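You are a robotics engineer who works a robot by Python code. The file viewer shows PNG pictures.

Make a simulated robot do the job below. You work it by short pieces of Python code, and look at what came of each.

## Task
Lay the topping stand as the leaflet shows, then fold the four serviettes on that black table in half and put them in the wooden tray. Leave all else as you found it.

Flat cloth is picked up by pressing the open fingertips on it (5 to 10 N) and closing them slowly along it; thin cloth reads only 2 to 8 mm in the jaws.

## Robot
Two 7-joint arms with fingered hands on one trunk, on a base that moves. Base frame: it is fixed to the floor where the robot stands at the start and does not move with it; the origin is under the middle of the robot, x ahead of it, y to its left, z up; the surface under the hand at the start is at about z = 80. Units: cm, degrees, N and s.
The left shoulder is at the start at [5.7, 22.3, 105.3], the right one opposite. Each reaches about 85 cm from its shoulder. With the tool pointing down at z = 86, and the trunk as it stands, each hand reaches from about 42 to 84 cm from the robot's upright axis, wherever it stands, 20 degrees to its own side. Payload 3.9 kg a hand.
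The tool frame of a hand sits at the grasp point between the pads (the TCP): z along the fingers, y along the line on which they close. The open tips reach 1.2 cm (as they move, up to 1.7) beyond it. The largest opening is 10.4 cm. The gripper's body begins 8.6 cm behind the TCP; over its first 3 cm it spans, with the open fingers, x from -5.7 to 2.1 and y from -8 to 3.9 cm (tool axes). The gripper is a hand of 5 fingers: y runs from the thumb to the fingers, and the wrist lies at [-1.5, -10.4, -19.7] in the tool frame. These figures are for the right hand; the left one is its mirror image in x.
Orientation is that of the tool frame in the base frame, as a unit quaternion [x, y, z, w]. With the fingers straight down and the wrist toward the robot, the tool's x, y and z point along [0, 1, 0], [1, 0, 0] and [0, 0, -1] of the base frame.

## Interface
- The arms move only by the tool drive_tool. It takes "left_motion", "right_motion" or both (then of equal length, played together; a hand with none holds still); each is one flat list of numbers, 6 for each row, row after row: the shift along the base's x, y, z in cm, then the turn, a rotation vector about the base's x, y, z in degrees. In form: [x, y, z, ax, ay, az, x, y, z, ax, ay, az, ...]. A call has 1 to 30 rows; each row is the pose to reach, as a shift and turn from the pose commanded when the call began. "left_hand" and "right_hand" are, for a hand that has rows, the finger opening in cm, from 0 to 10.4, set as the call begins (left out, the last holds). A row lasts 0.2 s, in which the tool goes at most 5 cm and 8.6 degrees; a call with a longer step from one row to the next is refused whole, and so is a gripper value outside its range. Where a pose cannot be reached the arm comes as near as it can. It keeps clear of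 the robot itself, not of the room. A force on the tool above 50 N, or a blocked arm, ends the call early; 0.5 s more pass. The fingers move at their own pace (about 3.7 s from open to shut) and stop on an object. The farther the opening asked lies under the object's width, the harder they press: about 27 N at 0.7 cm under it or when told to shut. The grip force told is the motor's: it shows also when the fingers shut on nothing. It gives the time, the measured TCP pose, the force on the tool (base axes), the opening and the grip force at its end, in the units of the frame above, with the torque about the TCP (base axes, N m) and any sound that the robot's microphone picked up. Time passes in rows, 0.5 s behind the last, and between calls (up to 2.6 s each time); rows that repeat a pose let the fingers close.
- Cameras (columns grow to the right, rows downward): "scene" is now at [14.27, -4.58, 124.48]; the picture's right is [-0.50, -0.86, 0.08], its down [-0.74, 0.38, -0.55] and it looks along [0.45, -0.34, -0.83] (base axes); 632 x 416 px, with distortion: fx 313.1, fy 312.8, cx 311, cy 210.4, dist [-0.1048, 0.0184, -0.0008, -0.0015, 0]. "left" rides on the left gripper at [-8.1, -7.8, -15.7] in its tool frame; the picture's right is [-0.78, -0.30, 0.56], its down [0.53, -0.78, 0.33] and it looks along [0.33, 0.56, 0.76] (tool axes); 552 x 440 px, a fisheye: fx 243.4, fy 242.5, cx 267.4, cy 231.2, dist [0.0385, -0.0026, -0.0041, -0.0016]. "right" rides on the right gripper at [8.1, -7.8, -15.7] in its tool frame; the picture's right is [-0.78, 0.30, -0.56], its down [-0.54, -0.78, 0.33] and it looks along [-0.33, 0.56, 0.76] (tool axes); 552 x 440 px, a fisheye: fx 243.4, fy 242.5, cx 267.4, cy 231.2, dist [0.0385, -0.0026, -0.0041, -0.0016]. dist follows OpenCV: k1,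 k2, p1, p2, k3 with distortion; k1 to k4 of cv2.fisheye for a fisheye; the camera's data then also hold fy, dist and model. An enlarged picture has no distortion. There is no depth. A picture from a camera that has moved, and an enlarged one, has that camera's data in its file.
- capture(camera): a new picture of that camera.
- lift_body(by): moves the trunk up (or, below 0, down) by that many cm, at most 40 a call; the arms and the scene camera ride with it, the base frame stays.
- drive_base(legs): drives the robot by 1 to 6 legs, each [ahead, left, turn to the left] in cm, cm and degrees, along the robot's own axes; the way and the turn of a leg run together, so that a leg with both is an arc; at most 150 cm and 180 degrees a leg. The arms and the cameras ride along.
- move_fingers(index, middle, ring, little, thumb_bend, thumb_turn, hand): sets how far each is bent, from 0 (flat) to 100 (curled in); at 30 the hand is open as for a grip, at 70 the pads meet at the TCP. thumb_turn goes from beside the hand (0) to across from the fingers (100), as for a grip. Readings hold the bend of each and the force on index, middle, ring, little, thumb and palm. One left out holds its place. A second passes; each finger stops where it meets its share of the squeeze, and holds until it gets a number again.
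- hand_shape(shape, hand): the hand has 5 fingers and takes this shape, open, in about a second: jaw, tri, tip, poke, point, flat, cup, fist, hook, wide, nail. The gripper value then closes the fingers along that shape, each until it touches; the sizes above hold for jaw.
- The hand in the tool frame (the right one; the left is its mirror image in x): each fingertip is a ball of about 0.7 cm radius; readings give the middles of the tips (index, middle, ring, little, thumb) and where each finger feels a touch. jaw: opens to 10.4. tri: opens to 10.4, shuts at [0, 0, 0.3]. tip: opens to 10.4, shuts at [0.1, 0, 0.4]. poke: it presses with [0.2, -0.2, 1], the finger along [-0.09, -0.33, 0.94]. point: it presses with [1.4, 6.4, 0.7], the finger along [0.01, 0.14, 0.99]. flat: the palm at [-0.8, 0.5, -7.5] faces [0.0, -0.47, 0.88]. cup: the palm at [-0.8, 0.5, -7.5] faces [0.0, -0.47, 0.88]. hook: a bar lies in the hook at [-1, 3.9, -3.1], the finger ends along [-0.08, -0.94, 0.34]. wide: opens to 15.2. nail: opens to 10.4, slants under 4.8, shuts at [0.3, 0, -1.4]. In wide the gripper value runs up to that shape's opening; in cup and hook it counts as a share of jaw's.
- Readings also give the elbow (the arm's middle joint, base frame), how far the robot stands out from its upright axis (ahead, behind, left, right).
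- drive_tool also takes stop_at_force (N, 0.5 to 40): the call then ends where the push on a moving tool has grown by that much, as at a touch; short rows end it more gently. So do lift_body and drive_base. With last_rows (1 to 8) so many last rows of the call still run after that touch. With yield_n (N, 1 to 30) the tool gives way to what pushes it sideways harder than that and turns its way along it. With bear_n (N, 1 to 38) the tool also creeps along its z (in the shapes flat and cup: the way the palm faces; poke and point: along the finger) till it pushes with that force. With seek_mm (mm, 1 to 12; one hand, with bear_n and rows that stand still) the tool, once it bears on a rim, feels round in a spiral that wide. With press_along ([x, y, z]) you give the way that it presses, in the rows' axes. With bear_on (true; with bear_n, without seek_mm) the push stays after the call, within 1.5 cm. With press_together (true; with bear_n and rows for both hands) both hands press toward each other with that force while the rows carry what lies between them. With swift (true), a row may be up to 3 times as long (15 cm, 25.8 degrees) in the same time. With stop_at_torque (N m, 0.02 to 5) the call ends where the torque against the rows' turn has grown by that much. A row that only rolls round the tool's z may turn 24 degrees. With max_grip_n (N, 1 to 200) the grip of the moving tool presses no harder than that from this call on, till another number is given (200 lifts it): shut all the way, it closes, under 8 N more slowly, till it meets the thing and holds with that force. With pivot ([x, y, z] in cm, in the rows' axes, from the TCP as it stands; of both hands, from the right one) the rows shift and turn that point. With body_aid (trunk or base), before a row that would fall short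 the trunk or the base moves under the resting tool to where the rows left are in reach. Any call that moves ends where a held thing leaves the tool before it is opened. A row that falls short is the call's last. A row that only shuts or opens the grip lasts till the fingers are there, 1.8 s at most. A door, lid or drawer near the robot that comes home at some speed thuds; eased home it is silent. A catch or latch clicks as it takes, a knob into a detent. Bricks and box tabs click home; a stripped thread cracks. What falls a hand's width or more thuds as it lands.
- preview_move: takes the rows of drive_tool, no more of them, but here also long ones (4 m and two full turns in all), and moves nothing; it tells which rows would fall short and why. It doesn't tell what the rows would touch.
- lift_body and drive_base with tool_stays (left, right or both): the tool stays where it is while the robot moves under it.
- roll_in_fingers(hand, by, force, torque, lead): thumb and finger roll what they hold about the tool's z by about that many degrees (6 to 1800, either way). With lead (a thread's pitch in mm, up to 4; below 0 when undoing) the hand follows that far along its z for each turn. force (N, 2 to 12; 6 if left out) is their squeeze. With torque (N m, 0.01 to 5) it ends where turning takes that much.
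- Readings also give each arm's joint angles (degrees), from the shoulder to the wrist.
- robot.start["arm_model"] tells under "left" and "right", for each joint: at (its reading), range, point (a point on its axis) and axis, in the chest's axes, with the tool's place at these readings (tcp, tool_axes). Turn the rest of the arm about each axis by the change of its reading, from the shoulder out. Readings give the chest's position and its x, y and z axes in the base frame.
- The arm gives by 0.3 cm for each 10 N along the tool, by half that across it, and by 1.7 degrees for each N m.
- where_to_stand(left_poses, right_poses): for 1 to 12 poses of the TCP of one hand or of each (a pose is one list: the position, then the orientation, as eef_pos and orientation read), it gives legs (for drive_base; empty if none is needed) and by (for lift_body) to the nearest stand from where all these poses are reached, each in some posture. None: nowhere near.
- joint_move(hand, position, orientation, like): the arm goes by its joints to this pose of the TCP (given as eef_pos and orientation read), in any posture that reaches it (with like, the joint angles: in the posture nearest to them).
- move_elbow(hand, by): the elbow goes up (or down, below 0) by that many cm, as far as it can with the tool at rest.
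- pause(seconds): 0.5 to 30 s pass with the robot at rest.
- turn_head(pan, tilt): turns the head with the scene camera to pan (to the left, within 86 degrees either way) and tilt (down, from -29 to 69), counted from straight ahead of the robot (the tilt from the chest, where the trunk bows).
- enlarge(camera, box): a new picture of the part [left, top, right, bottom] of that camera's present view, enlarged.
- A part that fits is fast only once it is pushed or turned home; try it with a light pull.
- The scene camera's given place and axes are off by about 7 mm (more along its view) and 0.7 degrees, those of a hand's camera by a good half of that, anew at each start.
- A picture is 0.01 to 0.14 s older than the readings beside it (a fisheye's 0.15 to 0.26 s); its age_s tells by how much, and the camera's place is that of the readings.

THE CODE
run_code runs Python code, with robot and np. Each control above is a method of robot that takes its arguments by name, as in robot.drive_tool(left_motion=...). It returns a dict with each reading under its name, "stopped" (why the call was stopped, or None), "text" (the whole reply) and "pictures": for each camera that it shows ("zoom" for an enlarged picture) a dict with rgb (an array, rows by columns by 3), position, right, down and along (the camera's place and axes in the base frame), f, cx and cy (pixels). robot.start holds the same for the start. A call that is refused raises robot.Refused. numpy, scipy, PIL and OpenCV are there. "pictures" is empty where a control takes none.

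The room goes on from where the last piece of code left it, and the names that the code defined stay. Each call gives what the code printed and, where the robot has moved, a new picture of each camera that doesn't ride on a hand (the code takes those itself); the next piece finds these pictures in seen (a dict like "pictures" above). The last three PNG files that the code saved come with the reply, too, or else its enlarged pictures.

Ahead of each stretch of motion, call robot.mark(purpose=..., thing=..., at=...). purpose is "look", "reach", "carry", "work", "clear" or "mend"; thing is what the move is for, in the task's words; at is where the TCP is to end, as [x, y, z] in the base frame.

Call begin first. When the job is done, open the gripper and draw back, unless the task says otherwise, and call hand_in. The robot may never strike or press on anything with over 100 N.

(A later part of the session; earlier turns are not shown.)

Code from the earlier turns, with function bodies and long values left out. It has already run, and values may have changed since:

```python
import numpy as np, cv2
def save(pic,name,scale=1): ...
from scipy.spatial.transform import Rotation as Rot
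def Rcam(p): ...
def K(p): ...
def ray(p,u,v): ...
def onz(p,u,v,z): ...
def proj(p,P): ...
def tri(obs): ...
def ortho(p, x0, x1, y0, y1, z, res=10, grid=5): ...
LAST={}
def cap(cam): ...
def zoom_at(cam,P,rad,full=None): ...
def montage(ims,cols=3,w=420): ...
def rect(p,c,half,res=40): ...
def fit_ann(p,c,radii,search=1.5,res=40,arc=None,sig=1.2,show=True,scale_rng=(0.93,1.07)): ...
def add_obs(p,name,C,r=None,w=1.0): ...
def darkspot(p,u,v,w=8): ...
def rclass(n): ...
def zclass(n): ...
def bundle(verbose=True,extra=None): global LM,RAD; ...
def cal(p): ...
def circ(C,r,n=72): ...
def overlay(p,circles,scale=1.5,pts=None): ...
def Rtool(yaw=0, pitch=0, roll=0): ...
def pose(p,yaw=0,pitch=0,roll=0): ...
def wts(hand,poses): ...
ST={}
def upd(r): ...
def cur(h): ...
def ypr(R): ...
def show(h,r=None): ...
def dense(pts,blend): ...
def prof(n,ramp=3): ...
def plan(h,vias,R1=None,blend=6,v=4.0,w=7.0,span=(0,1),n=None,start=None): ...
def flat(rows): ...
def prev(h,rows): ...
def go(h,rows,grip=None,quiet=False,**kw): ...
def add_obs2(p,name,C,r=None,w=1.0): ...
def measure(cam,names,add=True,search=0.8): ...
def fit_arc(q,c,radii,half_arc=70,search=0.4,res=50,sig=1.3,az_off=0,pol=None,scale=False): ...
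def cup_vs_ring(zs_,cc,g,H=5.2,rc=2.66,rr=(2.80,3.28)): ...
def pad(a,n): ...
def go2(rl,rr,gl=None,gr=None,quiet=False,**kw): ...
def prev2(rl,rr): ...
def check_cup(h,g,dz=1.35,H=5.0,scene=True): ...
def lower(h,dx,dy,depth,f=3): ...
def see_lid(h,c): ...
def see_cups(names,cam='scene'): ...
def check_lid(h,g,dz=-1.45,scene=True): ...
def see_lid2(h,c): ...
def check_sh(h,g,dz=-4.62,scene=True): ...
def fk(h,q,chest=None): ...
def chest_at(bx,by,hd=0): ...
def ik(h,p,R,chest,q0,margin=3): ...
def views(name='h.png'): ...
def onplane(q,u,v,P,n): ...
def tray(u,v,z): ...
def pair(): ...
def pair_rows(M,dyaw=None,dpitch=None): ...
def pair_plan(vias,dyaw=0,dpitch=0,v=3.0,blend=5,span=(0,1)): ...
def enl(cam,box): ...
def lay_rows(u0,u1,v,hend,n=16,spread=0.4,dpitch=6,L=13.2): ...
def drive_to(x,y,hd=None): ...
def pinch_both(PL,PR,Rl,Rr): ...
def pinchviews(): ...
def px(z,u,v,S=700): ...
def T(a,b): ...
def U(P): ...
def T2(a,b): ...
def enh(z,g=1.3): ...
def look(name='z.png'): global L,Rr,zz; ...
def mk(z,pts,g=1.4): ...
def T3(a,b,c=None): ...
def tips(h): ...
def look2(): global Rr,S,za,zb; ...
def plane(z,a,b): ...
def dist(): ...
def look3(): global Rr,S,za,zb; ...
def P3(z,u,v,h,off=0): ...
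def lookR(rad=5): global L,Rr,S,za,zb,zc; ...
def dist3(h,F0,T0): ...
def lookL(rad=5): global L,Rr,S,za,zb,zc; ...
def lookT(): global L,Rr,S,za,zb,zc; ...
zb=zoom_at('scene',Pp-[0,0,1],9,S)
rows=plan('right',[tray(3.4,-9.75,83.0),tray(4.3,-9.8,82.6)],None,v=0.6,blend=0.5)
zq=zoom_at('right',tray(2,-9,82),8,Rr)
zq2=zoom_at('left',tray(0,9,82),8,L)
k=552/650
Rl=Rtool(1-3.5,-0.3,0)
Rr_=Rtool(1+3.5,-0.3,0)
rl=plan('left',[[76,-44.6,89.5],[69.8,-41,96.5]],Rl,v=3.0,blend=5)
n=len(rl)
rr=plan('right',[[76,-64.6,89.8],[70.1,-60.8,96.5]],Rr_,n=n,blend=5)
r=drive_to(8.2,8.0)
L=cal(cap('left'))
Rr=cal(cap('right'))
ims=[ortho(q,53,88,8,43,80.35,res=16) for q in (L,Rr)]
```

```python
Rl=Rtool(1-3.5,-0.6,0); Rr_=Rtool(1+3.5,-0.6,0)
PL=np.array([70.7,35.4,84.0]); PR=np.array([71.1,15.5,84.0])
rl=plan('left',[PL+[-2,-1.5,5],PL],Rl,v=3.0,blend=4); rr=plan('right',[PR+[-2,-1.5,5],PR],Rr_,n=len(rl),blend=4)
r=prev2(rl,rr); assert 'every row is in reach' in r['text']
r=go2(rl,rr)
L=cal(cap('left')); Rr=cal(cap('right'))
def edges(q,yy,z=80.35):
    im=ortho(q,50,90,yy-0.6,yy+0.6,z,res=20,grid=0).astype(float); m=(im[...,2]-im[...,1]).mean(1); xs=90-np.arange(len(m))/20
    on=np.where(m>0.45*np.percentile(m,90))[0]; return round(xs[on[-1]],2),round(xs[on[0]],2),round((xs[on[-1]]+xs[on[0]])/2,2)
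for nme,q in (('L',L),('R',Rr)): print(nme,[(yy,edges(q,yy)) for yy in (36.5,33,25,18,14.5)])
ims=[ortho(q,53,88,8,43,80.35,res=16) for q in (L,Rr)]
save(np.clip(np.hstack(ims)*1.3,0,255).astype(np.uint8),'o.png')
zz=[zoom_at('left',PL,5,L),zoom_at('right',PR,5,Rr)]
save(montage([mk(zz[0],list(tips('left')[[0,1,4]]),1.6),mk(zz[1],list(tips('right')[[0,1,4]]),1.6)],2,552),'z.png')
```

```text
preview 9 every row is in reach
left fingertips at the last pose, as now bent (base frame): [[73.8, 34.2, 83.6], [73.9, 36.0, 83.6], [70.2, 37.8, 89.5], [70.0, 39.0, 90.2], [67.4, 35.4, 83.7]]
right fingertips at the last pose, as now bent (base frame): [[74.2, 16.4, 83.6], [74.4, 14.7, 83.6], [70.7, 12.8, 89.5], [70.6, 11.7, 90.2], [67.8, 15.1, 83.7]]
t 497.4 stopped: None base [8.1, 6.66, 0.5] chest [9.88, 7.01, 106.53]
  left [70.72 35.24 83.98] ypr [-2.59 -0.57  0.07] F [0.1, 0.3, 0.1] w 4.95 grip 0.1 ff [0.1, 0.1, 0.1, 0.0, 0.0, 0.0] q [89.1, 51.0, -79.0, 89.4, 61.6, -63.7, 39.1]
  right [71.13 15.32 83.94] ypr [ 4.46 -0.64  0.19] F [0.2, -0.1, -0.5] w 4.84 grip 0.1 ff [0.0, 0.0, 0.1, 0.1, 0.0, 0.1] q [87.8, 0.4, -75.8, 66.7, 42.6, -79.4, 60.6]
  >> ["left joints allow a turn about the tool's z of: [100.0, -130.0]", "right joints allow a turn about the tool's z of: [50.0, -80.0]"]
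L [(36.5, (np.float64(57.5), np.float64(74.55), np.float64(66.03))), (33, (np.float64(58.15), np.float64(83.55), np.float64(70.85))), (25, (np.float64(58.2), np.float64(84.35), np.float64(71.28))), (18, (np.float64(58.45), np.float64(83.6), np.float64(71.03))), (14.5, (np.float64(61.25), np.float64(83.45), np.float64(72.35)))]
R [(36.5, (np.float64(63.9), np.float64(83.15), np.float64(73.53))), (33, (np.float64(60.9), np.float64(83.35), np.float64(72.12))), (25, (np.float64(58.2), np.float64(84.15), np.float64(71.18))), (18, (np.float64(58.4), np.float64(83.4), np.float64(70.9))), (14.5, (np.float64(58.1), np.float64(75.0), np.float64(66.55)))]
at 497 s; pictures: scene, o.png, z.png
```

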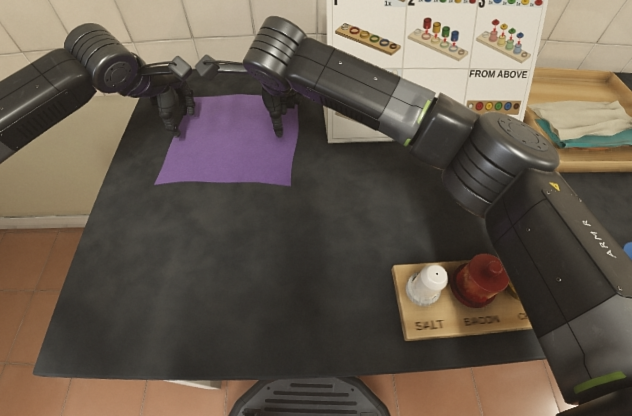

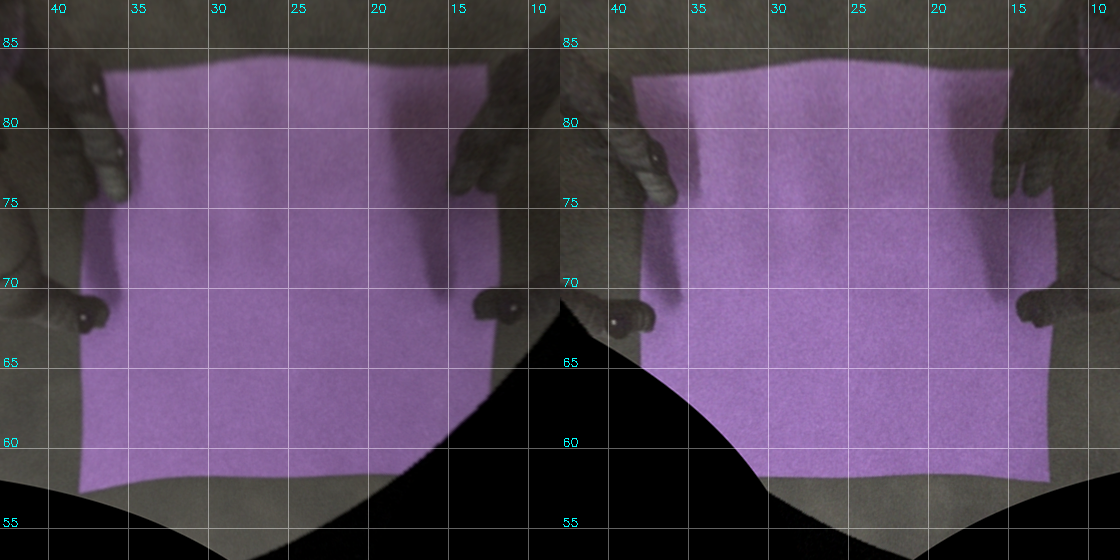

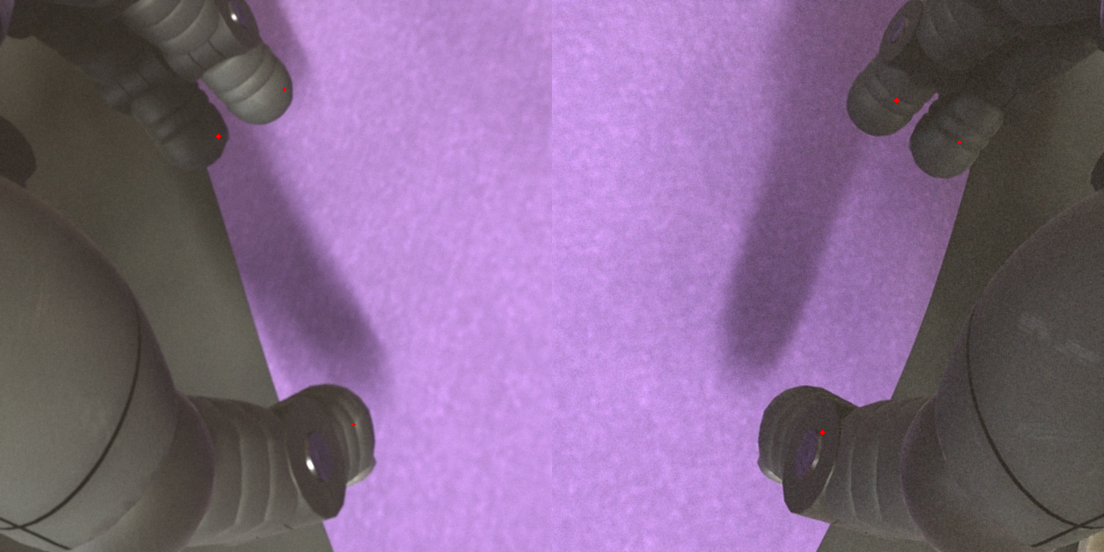

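```python
PL=np.array([71.05,34.7,81.7]); PR=np.array([71.25,14.85,81.7])
rl=plan('left',[PL],Rl,n=3); rr=plan('right',[PR],Rr_,n=3)
rl=np.vstack([rl,rl[-1:]]); rr=np.vstack([rr,rr[-1:]])
r=go2(rl,rr,quiet=True); FL0=np.array(ST['left_contact_force']); TL0=np.array(ST['left_wrist_torque']); F0=np.array(ST['right_contact_force']); T0=np.array(ST['right_wrist_torque'])
Zp=np.array([[0,0,-0.25,0,0,0]]+[[0,0,-0.4,0,0,0]]*4); r=go2(Zp,Zp,bear_n=6.5)
dist3('left',FL0,TL0); dist3('right',F0,T0)
```

```text
t 500.1 stopped: None base [8.1, 6.66, 0.5] chest [9.69, 6.95, 106.5]
  left [71.12 34.67 81.29] ypr [-2.43  0.16  0.  ] F [-0.7, 1.3, 8.1] w 4.99 grip 0.2 ff [0.0, 0.1, 0.1, 0.0, 0.0, 0.0] q [86.2, 49.7, -79.6, 88.0, 58.7, -60.4, 40.5]
  right [71.31 14.84 81.2 ] ypr [4.46 0.01 0.16] F [0.9, -1.1, 7.2] w 5.0 grip 0.0 ff [0.0, 0.1, 0.1, 0.1, 0.0, 0.0] q [85.9, 1.1, -78.2, 66.3, 41.3, -76.1, 61.9]
  >> ["left joints allow a turn about the tool's z of: [90.0, -120.0]", "right joints allow a turn about the tool's z of: [50.0, -80.0]"]
left F [-0.7  1.2  8. ] fingers 7.1 thumb 0.9 z [80.94 80.94 81.  ] D 6.36
right F [ 0.7 -1.   7.2] fingers 6.4 thumb 0.8 z [80.82 80.76 81.03] D 6.58
at 500 s; pictures: scene
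```

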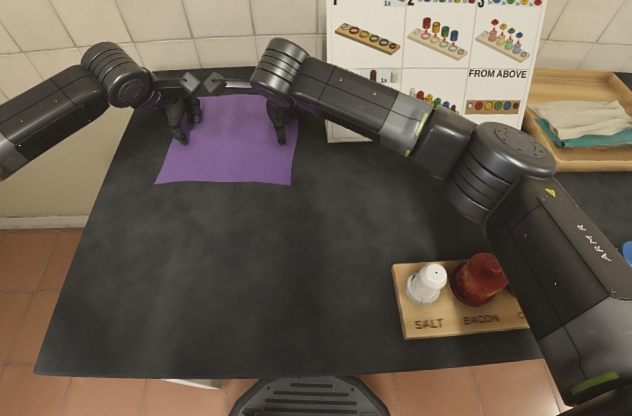

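```python
def tiprows(h,dp,n=3):
    R0=cur(h)[1]; ax=R0[:,0]; return np.array([np.r_[0,0,0,-ax*dp*s] for s in [0.6]+[1]*(n-1)])
print(Rot.from_matrix(Rtool(0,1,0)@Rtool(0,0,0).T).as_rotvec(degrees=True),tiprows('left',1)[-1])
r=go2(tiprows('left',1.0),tiprows('right',1.0),bear_n=6.5)
dist3('left',FL0,TL0); dist3('right',F0,T0)
```

```text
[ 0. -1.  0.] [ 0.    0.    0.   -0.04 -1.   -0.  ]
t 501.3 stopped: None base [8.1, 6.66, 0.5] chest [9.71, 6.98, 106.49]
  left [71.08 34.7  81.27] ypr [-2.51  0.57 -0.07] F [-1.5, 1.3, 5.4] w 5.0 grip 0.0 ff [0.0, 0.0, 0.0, 0.0, 0.0, 0.1] q [85.9, 50.1, -79.5, 88.7, 58.0, -60.0, 41.1]
  right [71.26 14.86 81.24] ypr [4.46 0.41 0.07] F [0.6, -0.7, 7.5] w 4.93 grip 0.0 ff [0.0, 0.0, 0.1, 0.0, 0.0, 0.0] q [85.9, 1.3, -78.4, 66.9, 40.8, -76.2, 62.2]
  >> ["left joints allow a turn about the tool's z of: [100.0, -130.0]", "right joints allow a turn about the tool's z of: [50.0, -90.0]"]
left F [-1.5  1.2  5.3] fingers 5.2 thumb 0.1 z [80.95 80.93 81.  ] D 6.44
right F [ 0.4 -0.6  7.5] fingers 2.9 thumb 4.6 z [80.88 80.82 80.86] D 6.49
at 501 s; pictures: scene
```

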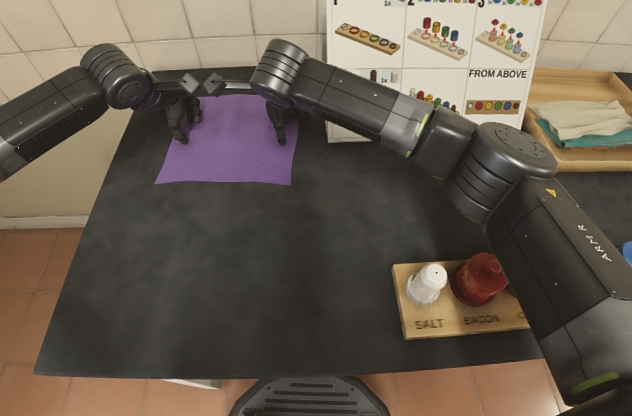

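```python
import inspect
robot.mark(purpose="reach",thing="purple serviette",at=[71.1,34.7,81.2])
r=go('left',tiprows('left',0.9,4),bear_n=6.5)
dist3('left',FL0,TL0); dist3('right',F0,T0)
print(pair())
```

```text
t 502.6 stopped: None base [8.1, 6.66, 0.5] chest [9.76, 6.96, 106.5]
  left [71.06 34.67 81.36] ypr [-2.52  1.3  -0.13] F [0.9, -0.2, 6.5] w 5.0 grip 0.1 ff [0.1, 0.0, 0.0, 0.0, 0.8, 0.0] q [85.7, 50.6, -79.4, 89.5, 57.4, -59.5, 41.7]
  >> ["left joints allow a turn about the tool's z of: [100.0, -130.0]"]
left F [ 0.9 -0.3  6.4] fingers -0.0 thumb 6.4 z [81.09 81.06 81.  ] D 6.53
right F [1.  0.5 6.8] fingers 1.3 thumb 5.5 z [80.85 80.79 80.78] D 6.58
(array([71.16, 24.77, 81.28]), np.float64(0.5784334473675804), np.float64(19.811009565390655))
at 503 s; pictures: scene
```

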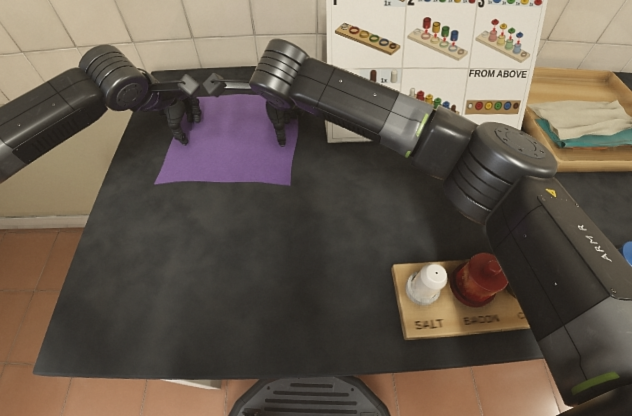

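```python
r=go2(tiprows('left',-0.5,4),tiprows('right',-0.12,4),bear_n=7)
dist3('left',FL0,TL0); dist3('right',F0,T0)
pinchviews()
```

```text
t 503.7 stopped: None base [8.1, 6.66, 0.5] chest [9.78, 6.96, 106.5]
  left [71.17 34.67 81.28] ypr [-2.43  0.57  0.09] F [1.5, -0.2, 5.9] w 5.11 grip 0.0 ff [0.0, 0.0, 0.0, 0.0, 0.6, 0.0] q [85.9, 50.0, -79.5, 88.6, 57.9, -60.2, 41.1]
  right [71.26 14.87 81.23] ypr [ 4.46  0.32 -0.01] F [1.6, 0.4, 6.9] w 5.0 grip 0.0 ff [0.1, 0.0, 0.0, 0.0, 0.0, 0.1] q [85.9, 1.3, -78.3, 67.0, 40.9, -76.3, 62.3]
  >> ["left joints allow a turn about the tool's z of: [100.0, -130.0]", "right joints allow a turn about the tool's z of: [50.0, -90.0]"]
left F [ 1.5 -0.3  5.8] fingers -0.5 thumb 6.3 z [80.96 80.87 80.92] D 6.61
right F [1.4 0.5 6.9] fingers 0.7 thumb 6.2 z [80.87 80.81 80.8 ] D 6.58
at 504 s; pictures: scene, h.png, z.png
```

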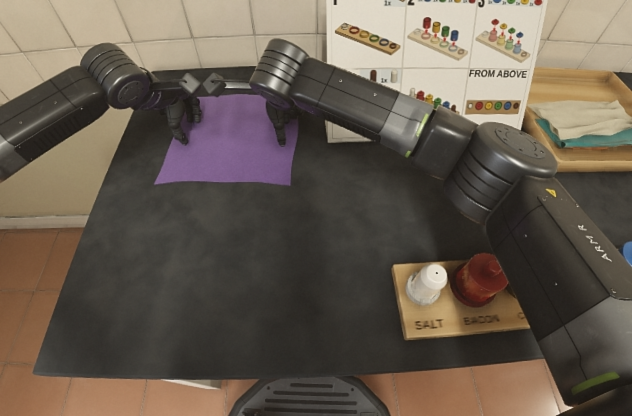

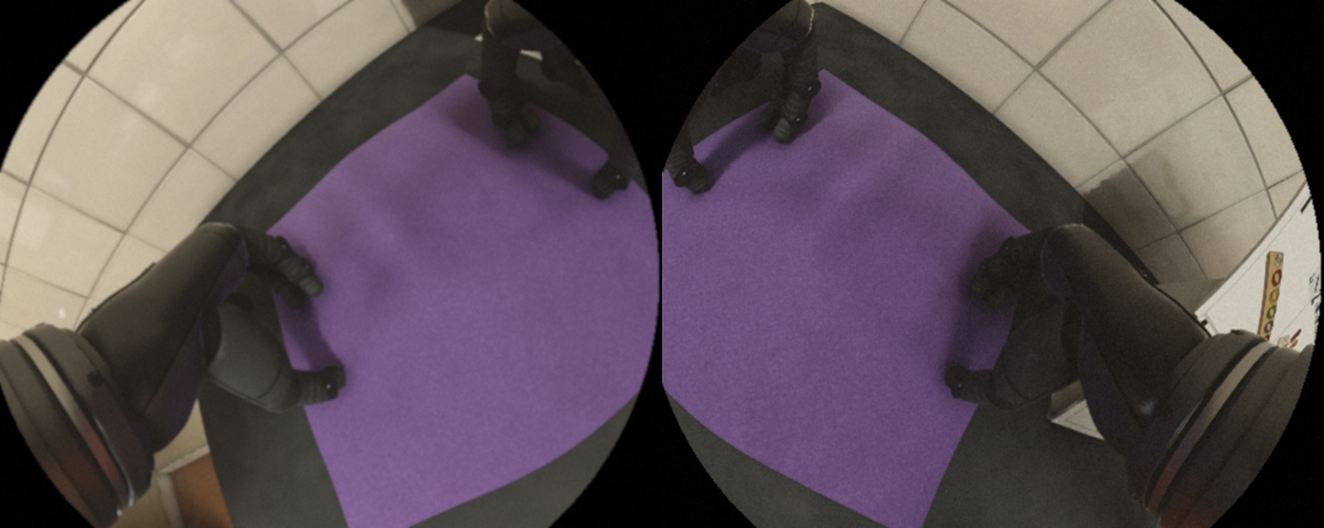

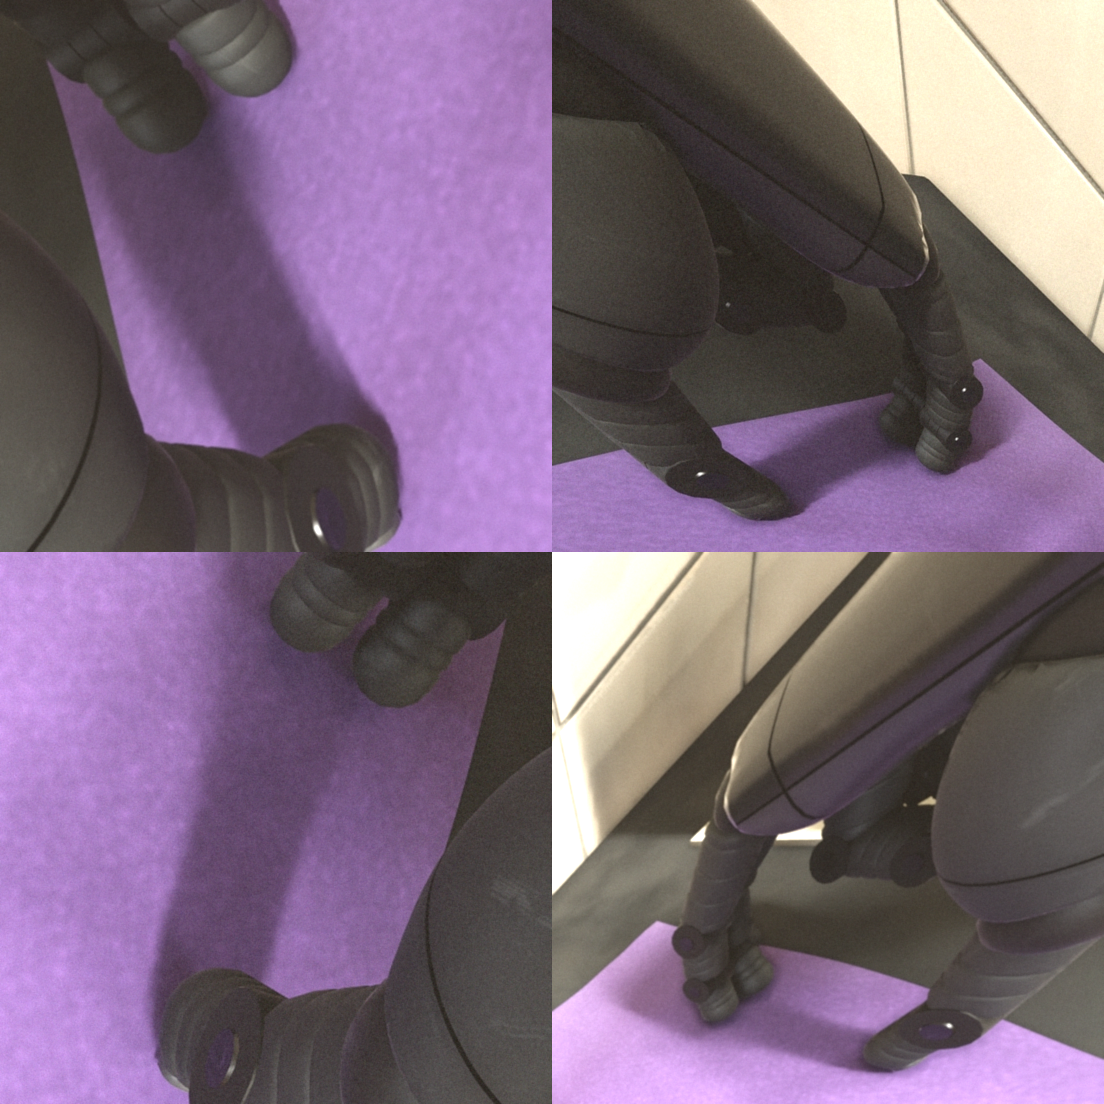

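```python
r=go2(tiprows('left',-0.6,3),tiprows('right',-0.4,3),bear_n=7)
dist3('left',FL0,TL0); dist3('right',F0,T0)
print(FL0,TL0,F0,T0, ST['left_wrist_torque'],ST['right_wrist_torque'], ST.get('left_touch'),ST.get('right_touch'))
```

```text
t 504.9 stopped: None base [8.1, 6.66, 0.5] chest [9.77, 6.95, 106.5]
  left [71.13 34.6  81.32] ypr [-2.43  0.09 -0.24] F [2.1, -0.1, 6.6] w 5.06 grip 0.0 ff [0.0, 0.0, 0.0, 0.0, 0.8, 0.1] q [86.0, 49.8, -79.4, 88.2, 58.6, -60.5, 40.6]
  right [71.3  14.89 81.21] ypr [ 4.46  0.16 -0.01] F [1.1, -0.7, 7.3] w 5.2 grip 4.0 ff [0.0, 0.1, 0.1, 0.0, 0.1, 0.0] q [85.9, 1.1, -78.3, 66.5, 41.0, -76.3, 62.0]
  >> ["left joints allow a turn about the tool's z of: [90.0, -130.0]", "right joints allow a turn about the tool's z of: [50.0, -80.0]"]
left F [ 2.1 -0.2  6.5] fingers 0.0 thumb 6.5 z [80.98 81.01 80.99] D 6.52
right F [ 0.9 -0.6  7.3] fingers 5.2 thumb 2.1 z [80.78 80.78 80.91] D 6.74
[0.  0.1 0.1] [-0.02  0.03  0.  ] [ 0.2 -0.1  0. ] [0.03 0.01 0.  ] [-0.04, 0.22, -0.01] [-0.03, -0.1, -0.04] [None, None, None, None, [-0.29, -3.66, 1.27]] [None, None, None, None, [0.32, -2.78, 1.18]]
at 505 s; pictures: scene
```

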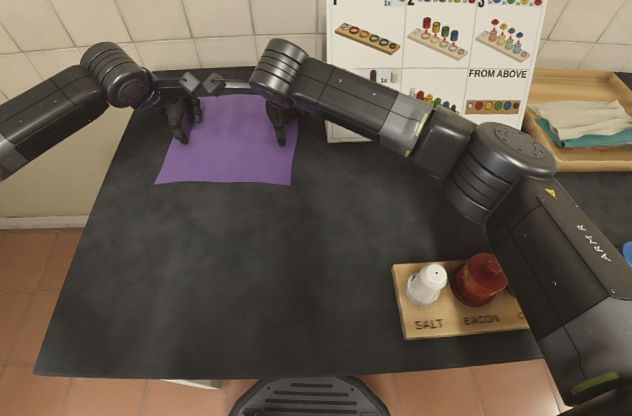

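```python
r=go('left',tiprows('left',-0.7,3),bear_n=7)
dist3('left',FL0,TL0); dist3('right',F0,T0)
print(ST['left_wrist_torque'],ST.get('left_touch'),ST['left_fingertips'])
```

```text
t 506.0 stopped: None base [8.1, 6.66, 0.5] chest [9.84, 6.96, 106.49]
  left [71.21 34.59 81.22] ypr [-2.59  0.34 -0.48] F [3.3, -0.2, 5.0] w 4.14 grip 3.6 ff [0.1, 0.0, 0.0, 0.0, 0.0, 0.0] q [85.8, 50.0, -79.3, 88.3, 58.6, -60.0, 40.7]
  >> ["left joints allow a turn about the tool's z of: [90.0, -130.0]"]
left F [ 3.3 -0.3  4.9] fingers 5.4 thumb -0.5 z [80.93 80.97 81.17] D 4.85
right F [2.4 0.  7.4] fingers 4.9 thumb 2.5 z [80.78 80.95 80.92] D 5.14
[-0.15, -0.16, -0.01] [None, None, None, None, [-0.29, -3.66, 1.27]] [[-0.7, 3.01, 0.31], [0.88, 2.67, 0.26], [2.51, -0.64, -5.89], [3.56, -0.76, -6.47], [-0.12, -2.0, 0.04]]
at 506 s; pictures: scene
```

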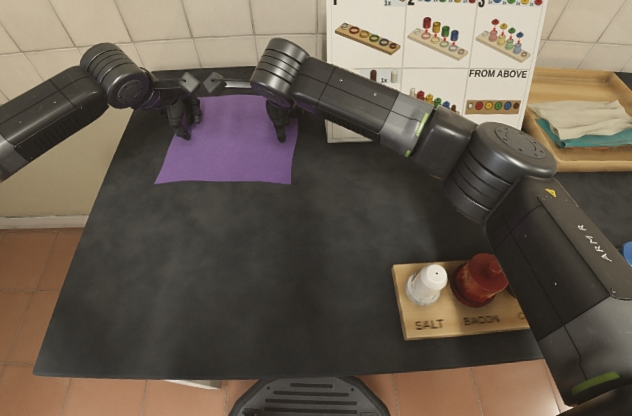

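```python
pinchviews()
for k,v in LAST['left'].items():
    if k!='rgb': print(k,v)
r=robot.capture(camera='scene'); print(r.keys()); print(r['text'][:1500])
```

```text
position [62.95 26.93 96.92]
right [-0.33 -0.77 -0.55]
down [-0.75  0.57 -0.34]
along [ 0.58  0.3  -0.76]
f 243.4
cx 267.4
cy 231.2
fy 242.5
dist [ 0.04 -0.   -0.   -0.  ]
model fisheye
age_s 0.218
cam left
dict_keys(['stopped', 'text', 'taken', 'pictures'])
taken
at 506 s; pictures: h.png, z.png
```

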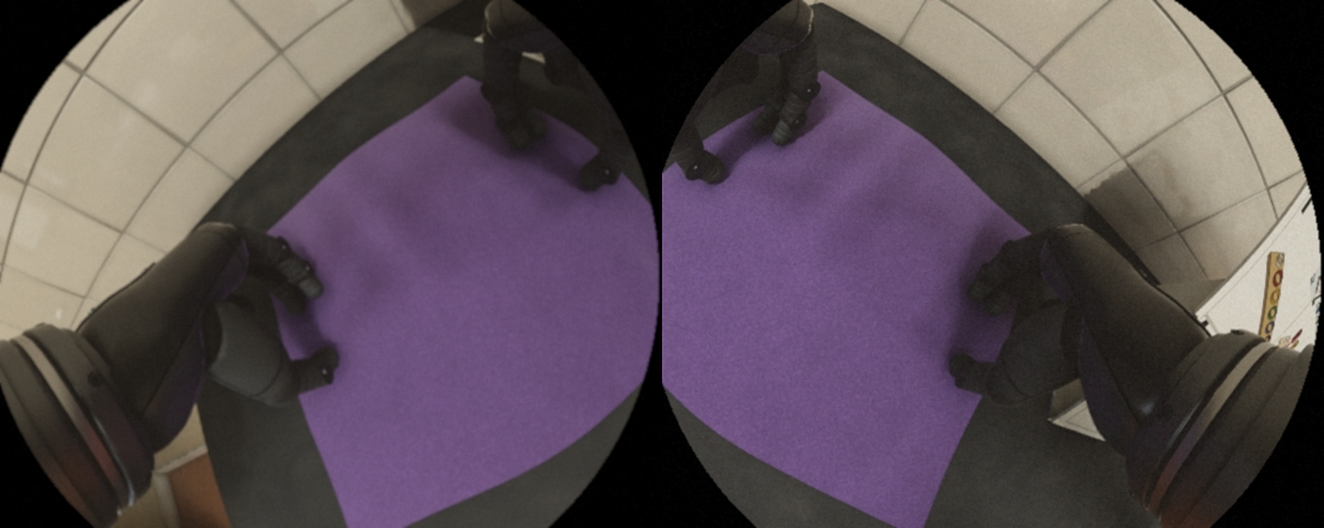

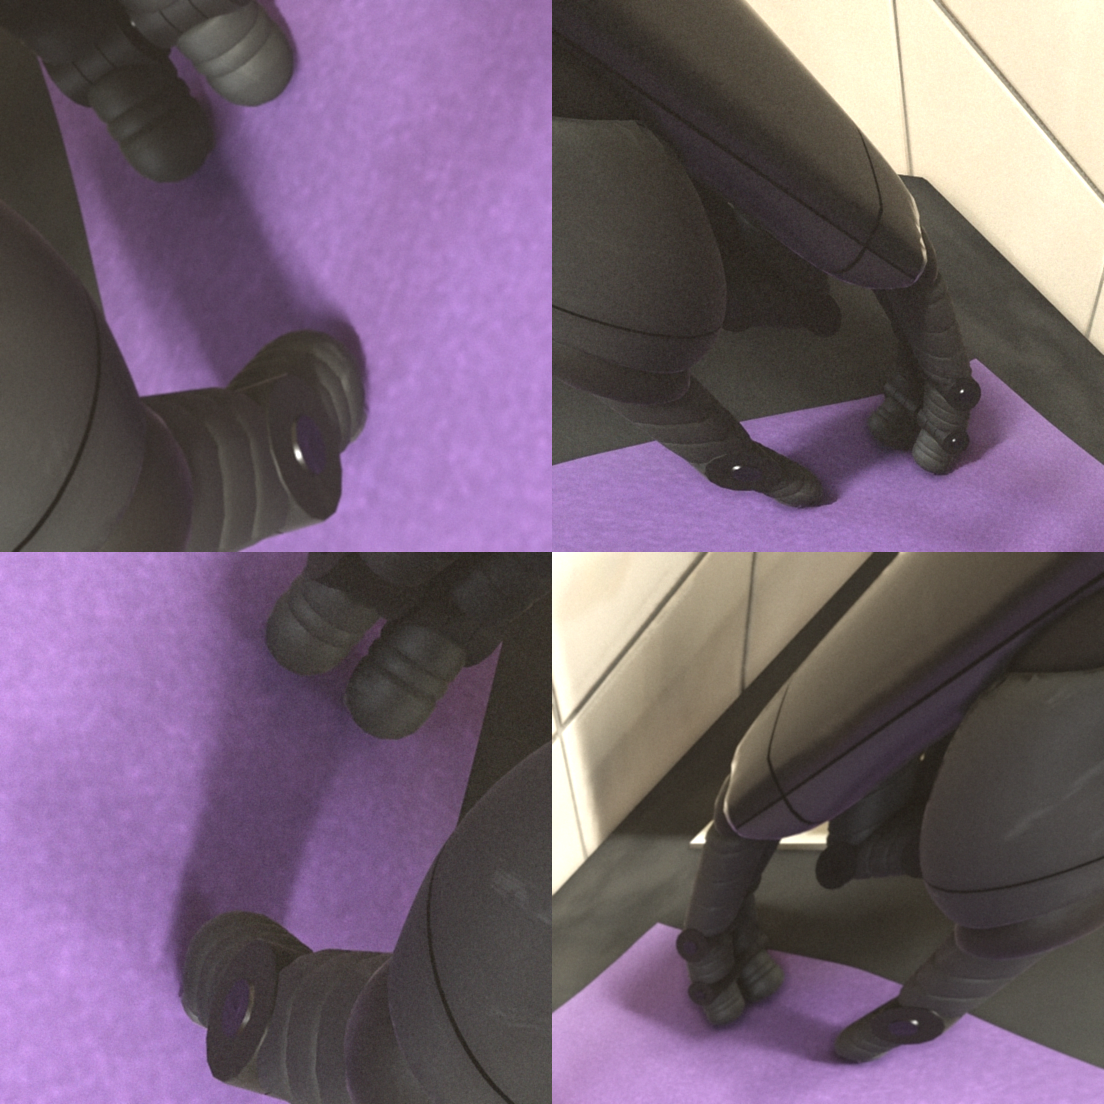

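```python
robot.mark(purpose="reach",thing="purple serviette",at=[71.2,24.7,81.2])
r=go2(tiprows('left',0.5,8),tiprows('right',0.15,8),0,0,bear_n=7,max_grip_n=12)
print(ST['left_fingertips'],ST['right_fingertips'])
dist3('left',FL0,TL0); dist3('right',F0,T0)
pinchviews()
S=cal(cap('scene'))
for yy in (36,31,25,19,14): 
    try: print(yy,edges(S,yy))
    except Exception as e: print(yy,e)
```

```text
t 507.3 stopped: stopped in row 4 (left hand): the held thing left the tool; the commanded pose is now the measured one base [8.09, 6.66, 0.5] chest [9.85, 6.99, 106.48]
  left [71.32 34.62 81.32] ypr [-2.52  0.82 -0.47] F [-0.2, 0.3, 3.4] w 2.05 grip 0.1 ff [0.0, 0.0, 0.0, 0.0, 2.3, 0.0] q [85.8, 50.1, -79.1, 88.5, 58.1, -59.8, 41.0]
  right [71.41 14.92 81.24] ypr [4.46 0.41 0.07] F [0.7, 0.0, 2.1] w 2.02 grip 0.1 ff [0.0, 0.0, 0.0, 0.1, 0.0, 0.1] q [85.9, 1.3, -78.2, 66.8, 40.9, -76.2, 62.2]
  >> ["left joints allow a turn about the tool's z of: [90.0, -130.0]", "right joints allow a turn about the tool's z of: [50.0, -80.0]", 'stopped in row 4 (left hand): the held thing left the tool; the commanded pose is now the measured one']
[[-0.79, 2.51, 0.34], [0.84, 1.72, 0.44], [2.46, -0.83, -5.61], [3.71, -0.82, -6.2], [0.01, -1.53, 0.32]] [[0.95, 2.36, 0.33], [-0.84, 1.51, 0.44], [-2.49, -0.83, -5.62], [-3.52, -0.76, -6.24], [0.11, -1.53, 0.31]]
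left F [-0.2  0.2  3.3] fingers -0.4 thumb 3.7 z [81.02 80.9  80.98] D 3.65
right F [0.5 0.1 2.1] fingers -2.3 thumb 4.4 z [80.93 80.81 80.92] D 3.47
36 (np.float64(57.65), np.float64(70.0), np.float64(63.82))
31 (np.float64(58.3), np.float64(82.75), np.float64(70.53))
25 (np.float64(58.25), np.float64(83.2), np.float64(70.72))
19 (np.float64(58.6), np.float64(77.7), np.float64(68.15))
14 (np.float64(58.2), np.float64(72.25), np.float64(65.22))
at 507 s; pictures: scene, h.png, z.png
```

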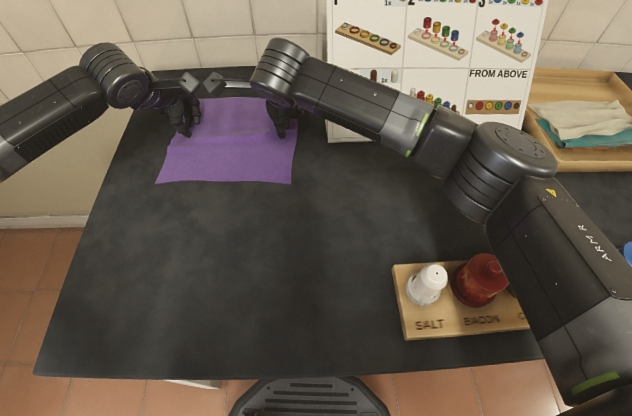

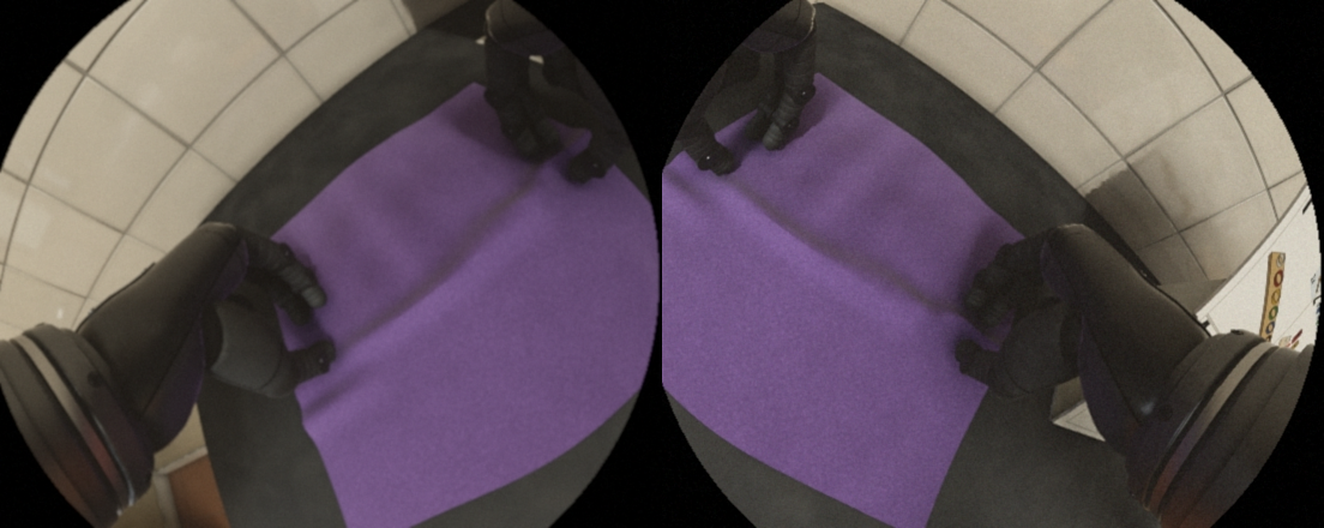

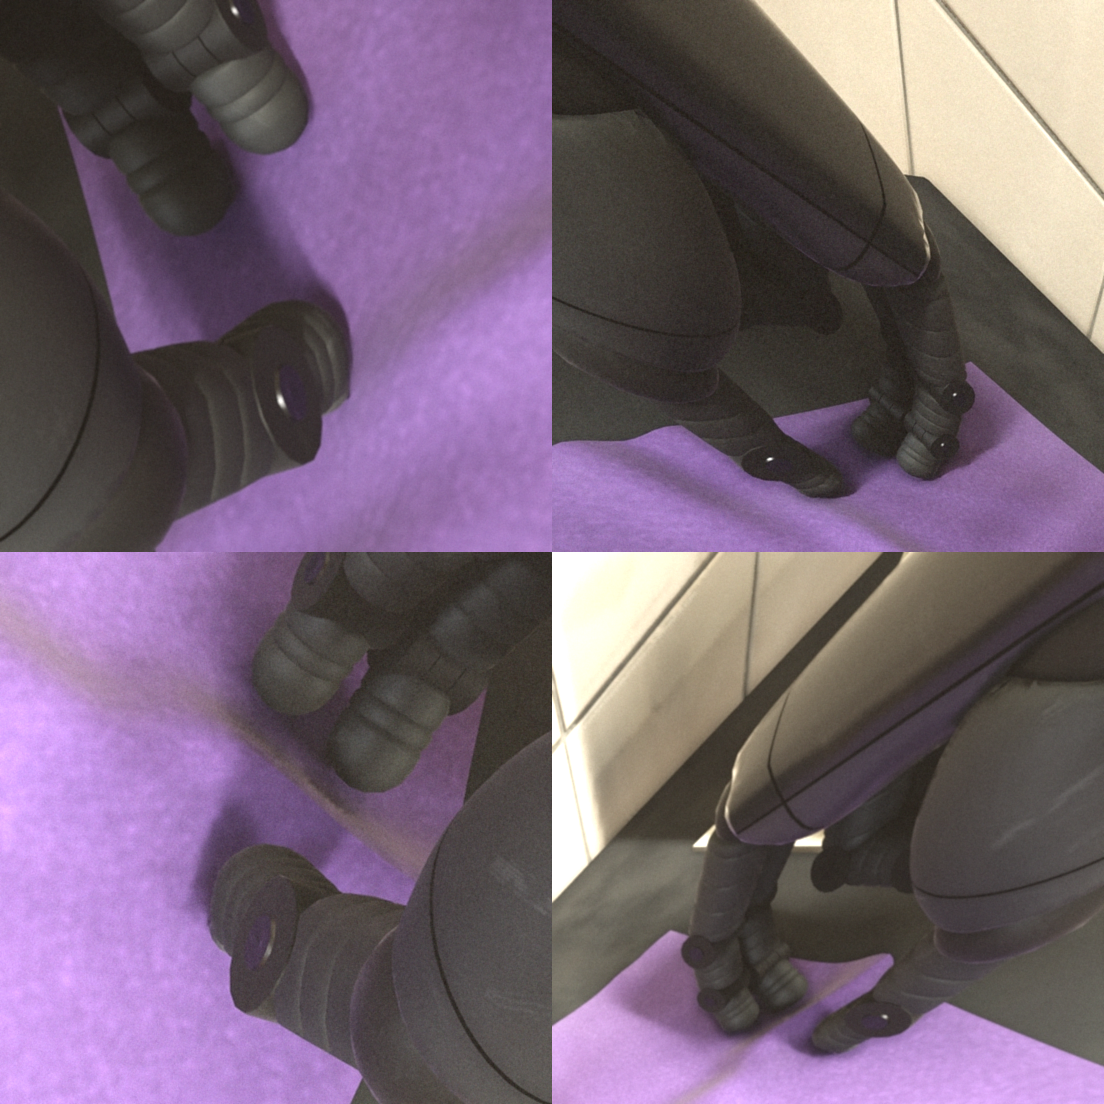

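```python
z=np.zeros((7,6))
r=go2(z,z,0,0,bear_n=6.5,max_grip_n=12)
print(ST['left_fingertips'],ST['right_fingertips'])
pinchviews()
S=cal(cap('scene'))
for yy in (36,31,25,19,14): 
    try: print(yy,edges(S,yy))
    except Exception as e: print(yy,e)
```

```text
t 509.3 stopped: None base [8.11, 6.66, 0.5] chest [9.79, 7.01, 106.49]
  left [71.36 34.63 81.18] ypr [-2.52  0.74 -0.39] F [-0.4, 1.3, 3.9] w 0.0 grip 11.8 ff [0.0, 0.0, 0.1, 0.1, 0.0, 0.0] q [85.6, 49.9, -79.2, 88.2, 58.0, -59.7, 40.9]
  right [71.38 15.04 81.14] ypr [4.62 0.25 0.07] F [0.0, 0.5, 4.3] w 0.68 grip 12.0 ff [0.1, 0.1, 0.0, 0.1, 0.1, 0.0] q [85.8, 1.0, -78.2, 66.4, 40.8, -76.0, 62.0]
  >> ["left joints allow a turn about the tool's z of: [90.0, -130.0]", "right joints allow a turn about the tool's z of: [50.0, -80.0]"]
[[-0.85, 1.45, 0.32], [0.97, -0.49, 0.08], [2.4, -0.71, -6.27], [3.55, -0.67, -6.71], [-0.32, 0.61, 0.1]] [[0.83, 1.55, 0.18], [-0.93, 0.21, 0.32], [-2.47, -0.7, -6.48], [-3.64, -0.74, -6.82], [0.32, -0.28, 0.02]]
36 (np.float64(57.35), np.float64(70.35), np.float64(63.85))
31 (np.float64(58.35), np.float64(82.45), np.float64(70.4))
25 (np.float64(58.65), np.float64(82.6), np.float64(70.62))
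19 (np.float64(59.45), np.float64(76.55), np.float64(68.0))
14 (np.float64(59.7), np.float64(70.8), np.float64(65.25))
at 510 s; pictures: scene, h.png, z.png
```

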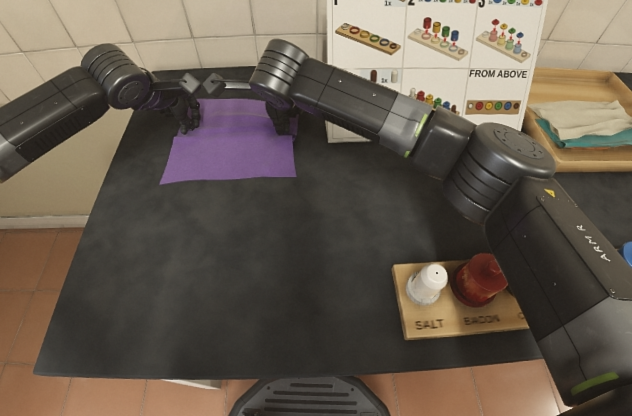

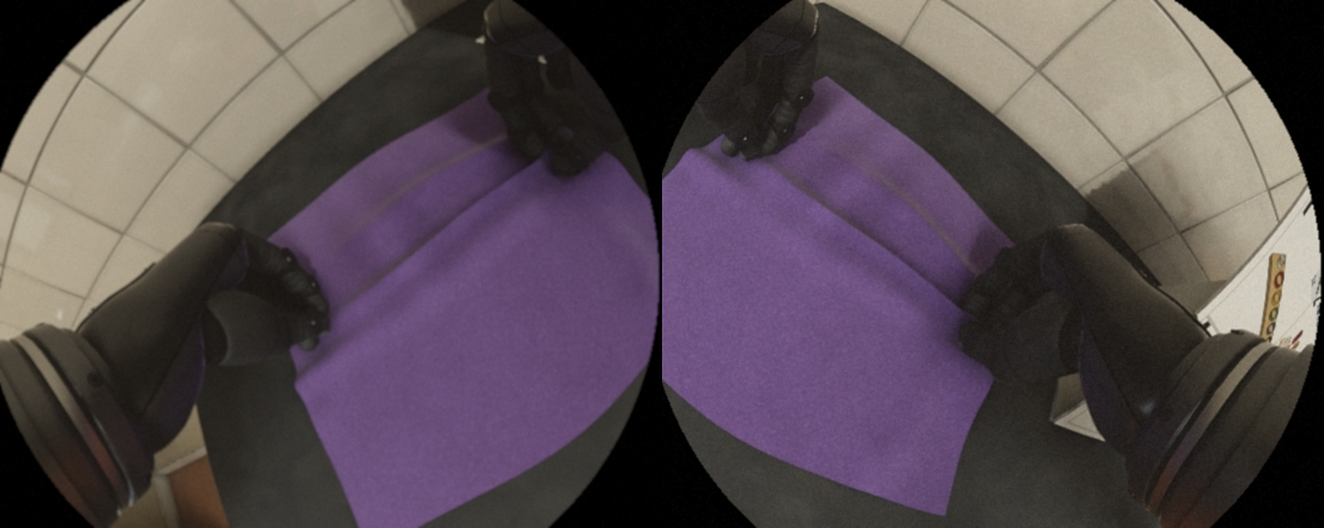

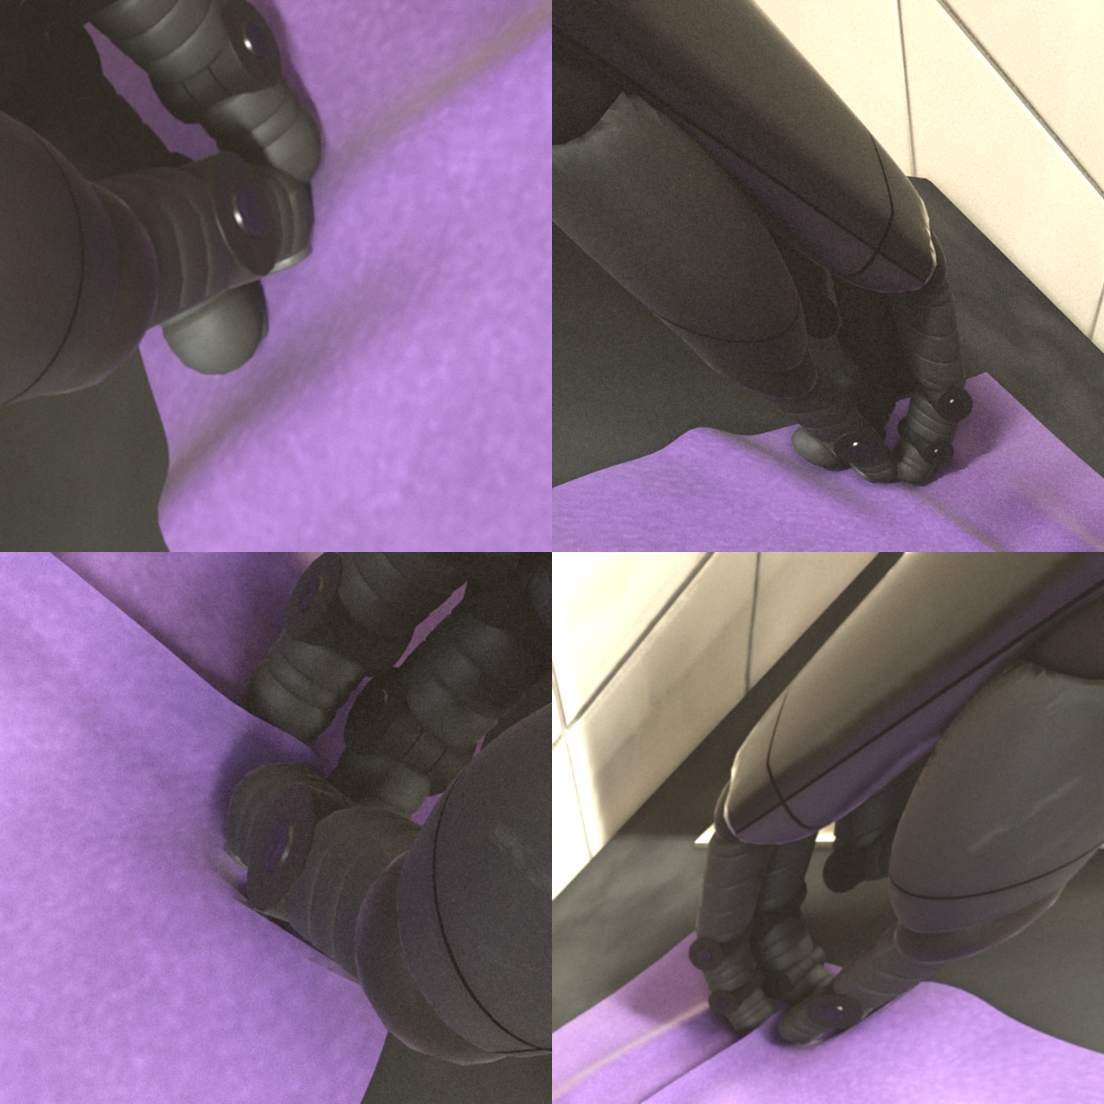

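```python
robot.mark(purpose="mend",thing="purple serviette",at=[71.0,34.6,83.6])
s=prof(5,2)
rl=np.array([[0,0,2.4*k,0,0,0] for k in s]); rr=np.array([[-0.0,0,2.6*k,0,0,0] for k in s])
r=go2(rl,rr,4.6,None)
print(ST['left_fingertips'],ST['right_fingertips'])
pinchviews()
S=cal(cap('scene'))
for yy in (36,31,25,19,14): 
    try: print(yy,edges(S,yy))
    except Exception as e: print(yy,e)
o=[ortho(cal(LAST[c]),52,90,6,44,80.35,res=14,grid=2) for c in ('left','right','scene')]
save(np.hstack([enh(x) if False else np.clip(x*1.4,0,255).astype(np.uint8) for x in o]),'o.png')
```

```text
t 511.0 stopped: None base [8.1, 6.66, 0.5] chest [9.9, 7.01, 106.49]
  left [71.29 34.65 83.41] ypr [-2.52  0.58 -0.39] F [0.0, 0.3, -0.2] w 4.68 grip 0.0 ff [0.0, 0.0, 0.0, 0.1, 0.0, 0.1] q [87.5, 50.2, -77.9, 89.1, 59.7, -62.5, 40.0]
  right [71.38 14.98 83.51] ypr [4.46 0.25 0.07] F [0.0, 0.0, -0.6] w 0.59 grip 11.9 ff [0.0, 0.0, 0.1, 0.0, 0.1, 0.1] q [87.7, 1.2, -76.6, 67.4, 42.1, -78.4, 61.2]
  >> ["left joints allow a turn about the tool's z of: [90.0, -130.0]", "right joints allow a turn about the tool's z of: [50.0, -90.0]"]
[[-0.77, 2.99, 0.43], [0.87, 3.08, 0.37], [2.67, -0.79, -5.62], [3.68, -0.88, -6.17], [0.01, -3.11, 0.17]] [[0.85, 1.64, 0.34], [-1.03, -0.22, 0.15], [-2.56, -0.42, -6.52], [-3.75, -0.54, -7.03], [0.53, 0.2, -0.11]]
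36 (np.float64(57.25), np.float64(70.05), np.float64(63.65))
31 (np.float64(58.4), np.float64(82.35), np.float64(70.38))
25 (np.float64(58.85), np.float64(82.25), np.float64(70.55))
19 (np.float64(59.7), np.float64(79.55), np.float64(69.62))
14 (np.float64(60.15), np.float64(72.05), np.float64(66.1))
at 511 s; pictures: scene, h.png, z.png, o.png
```

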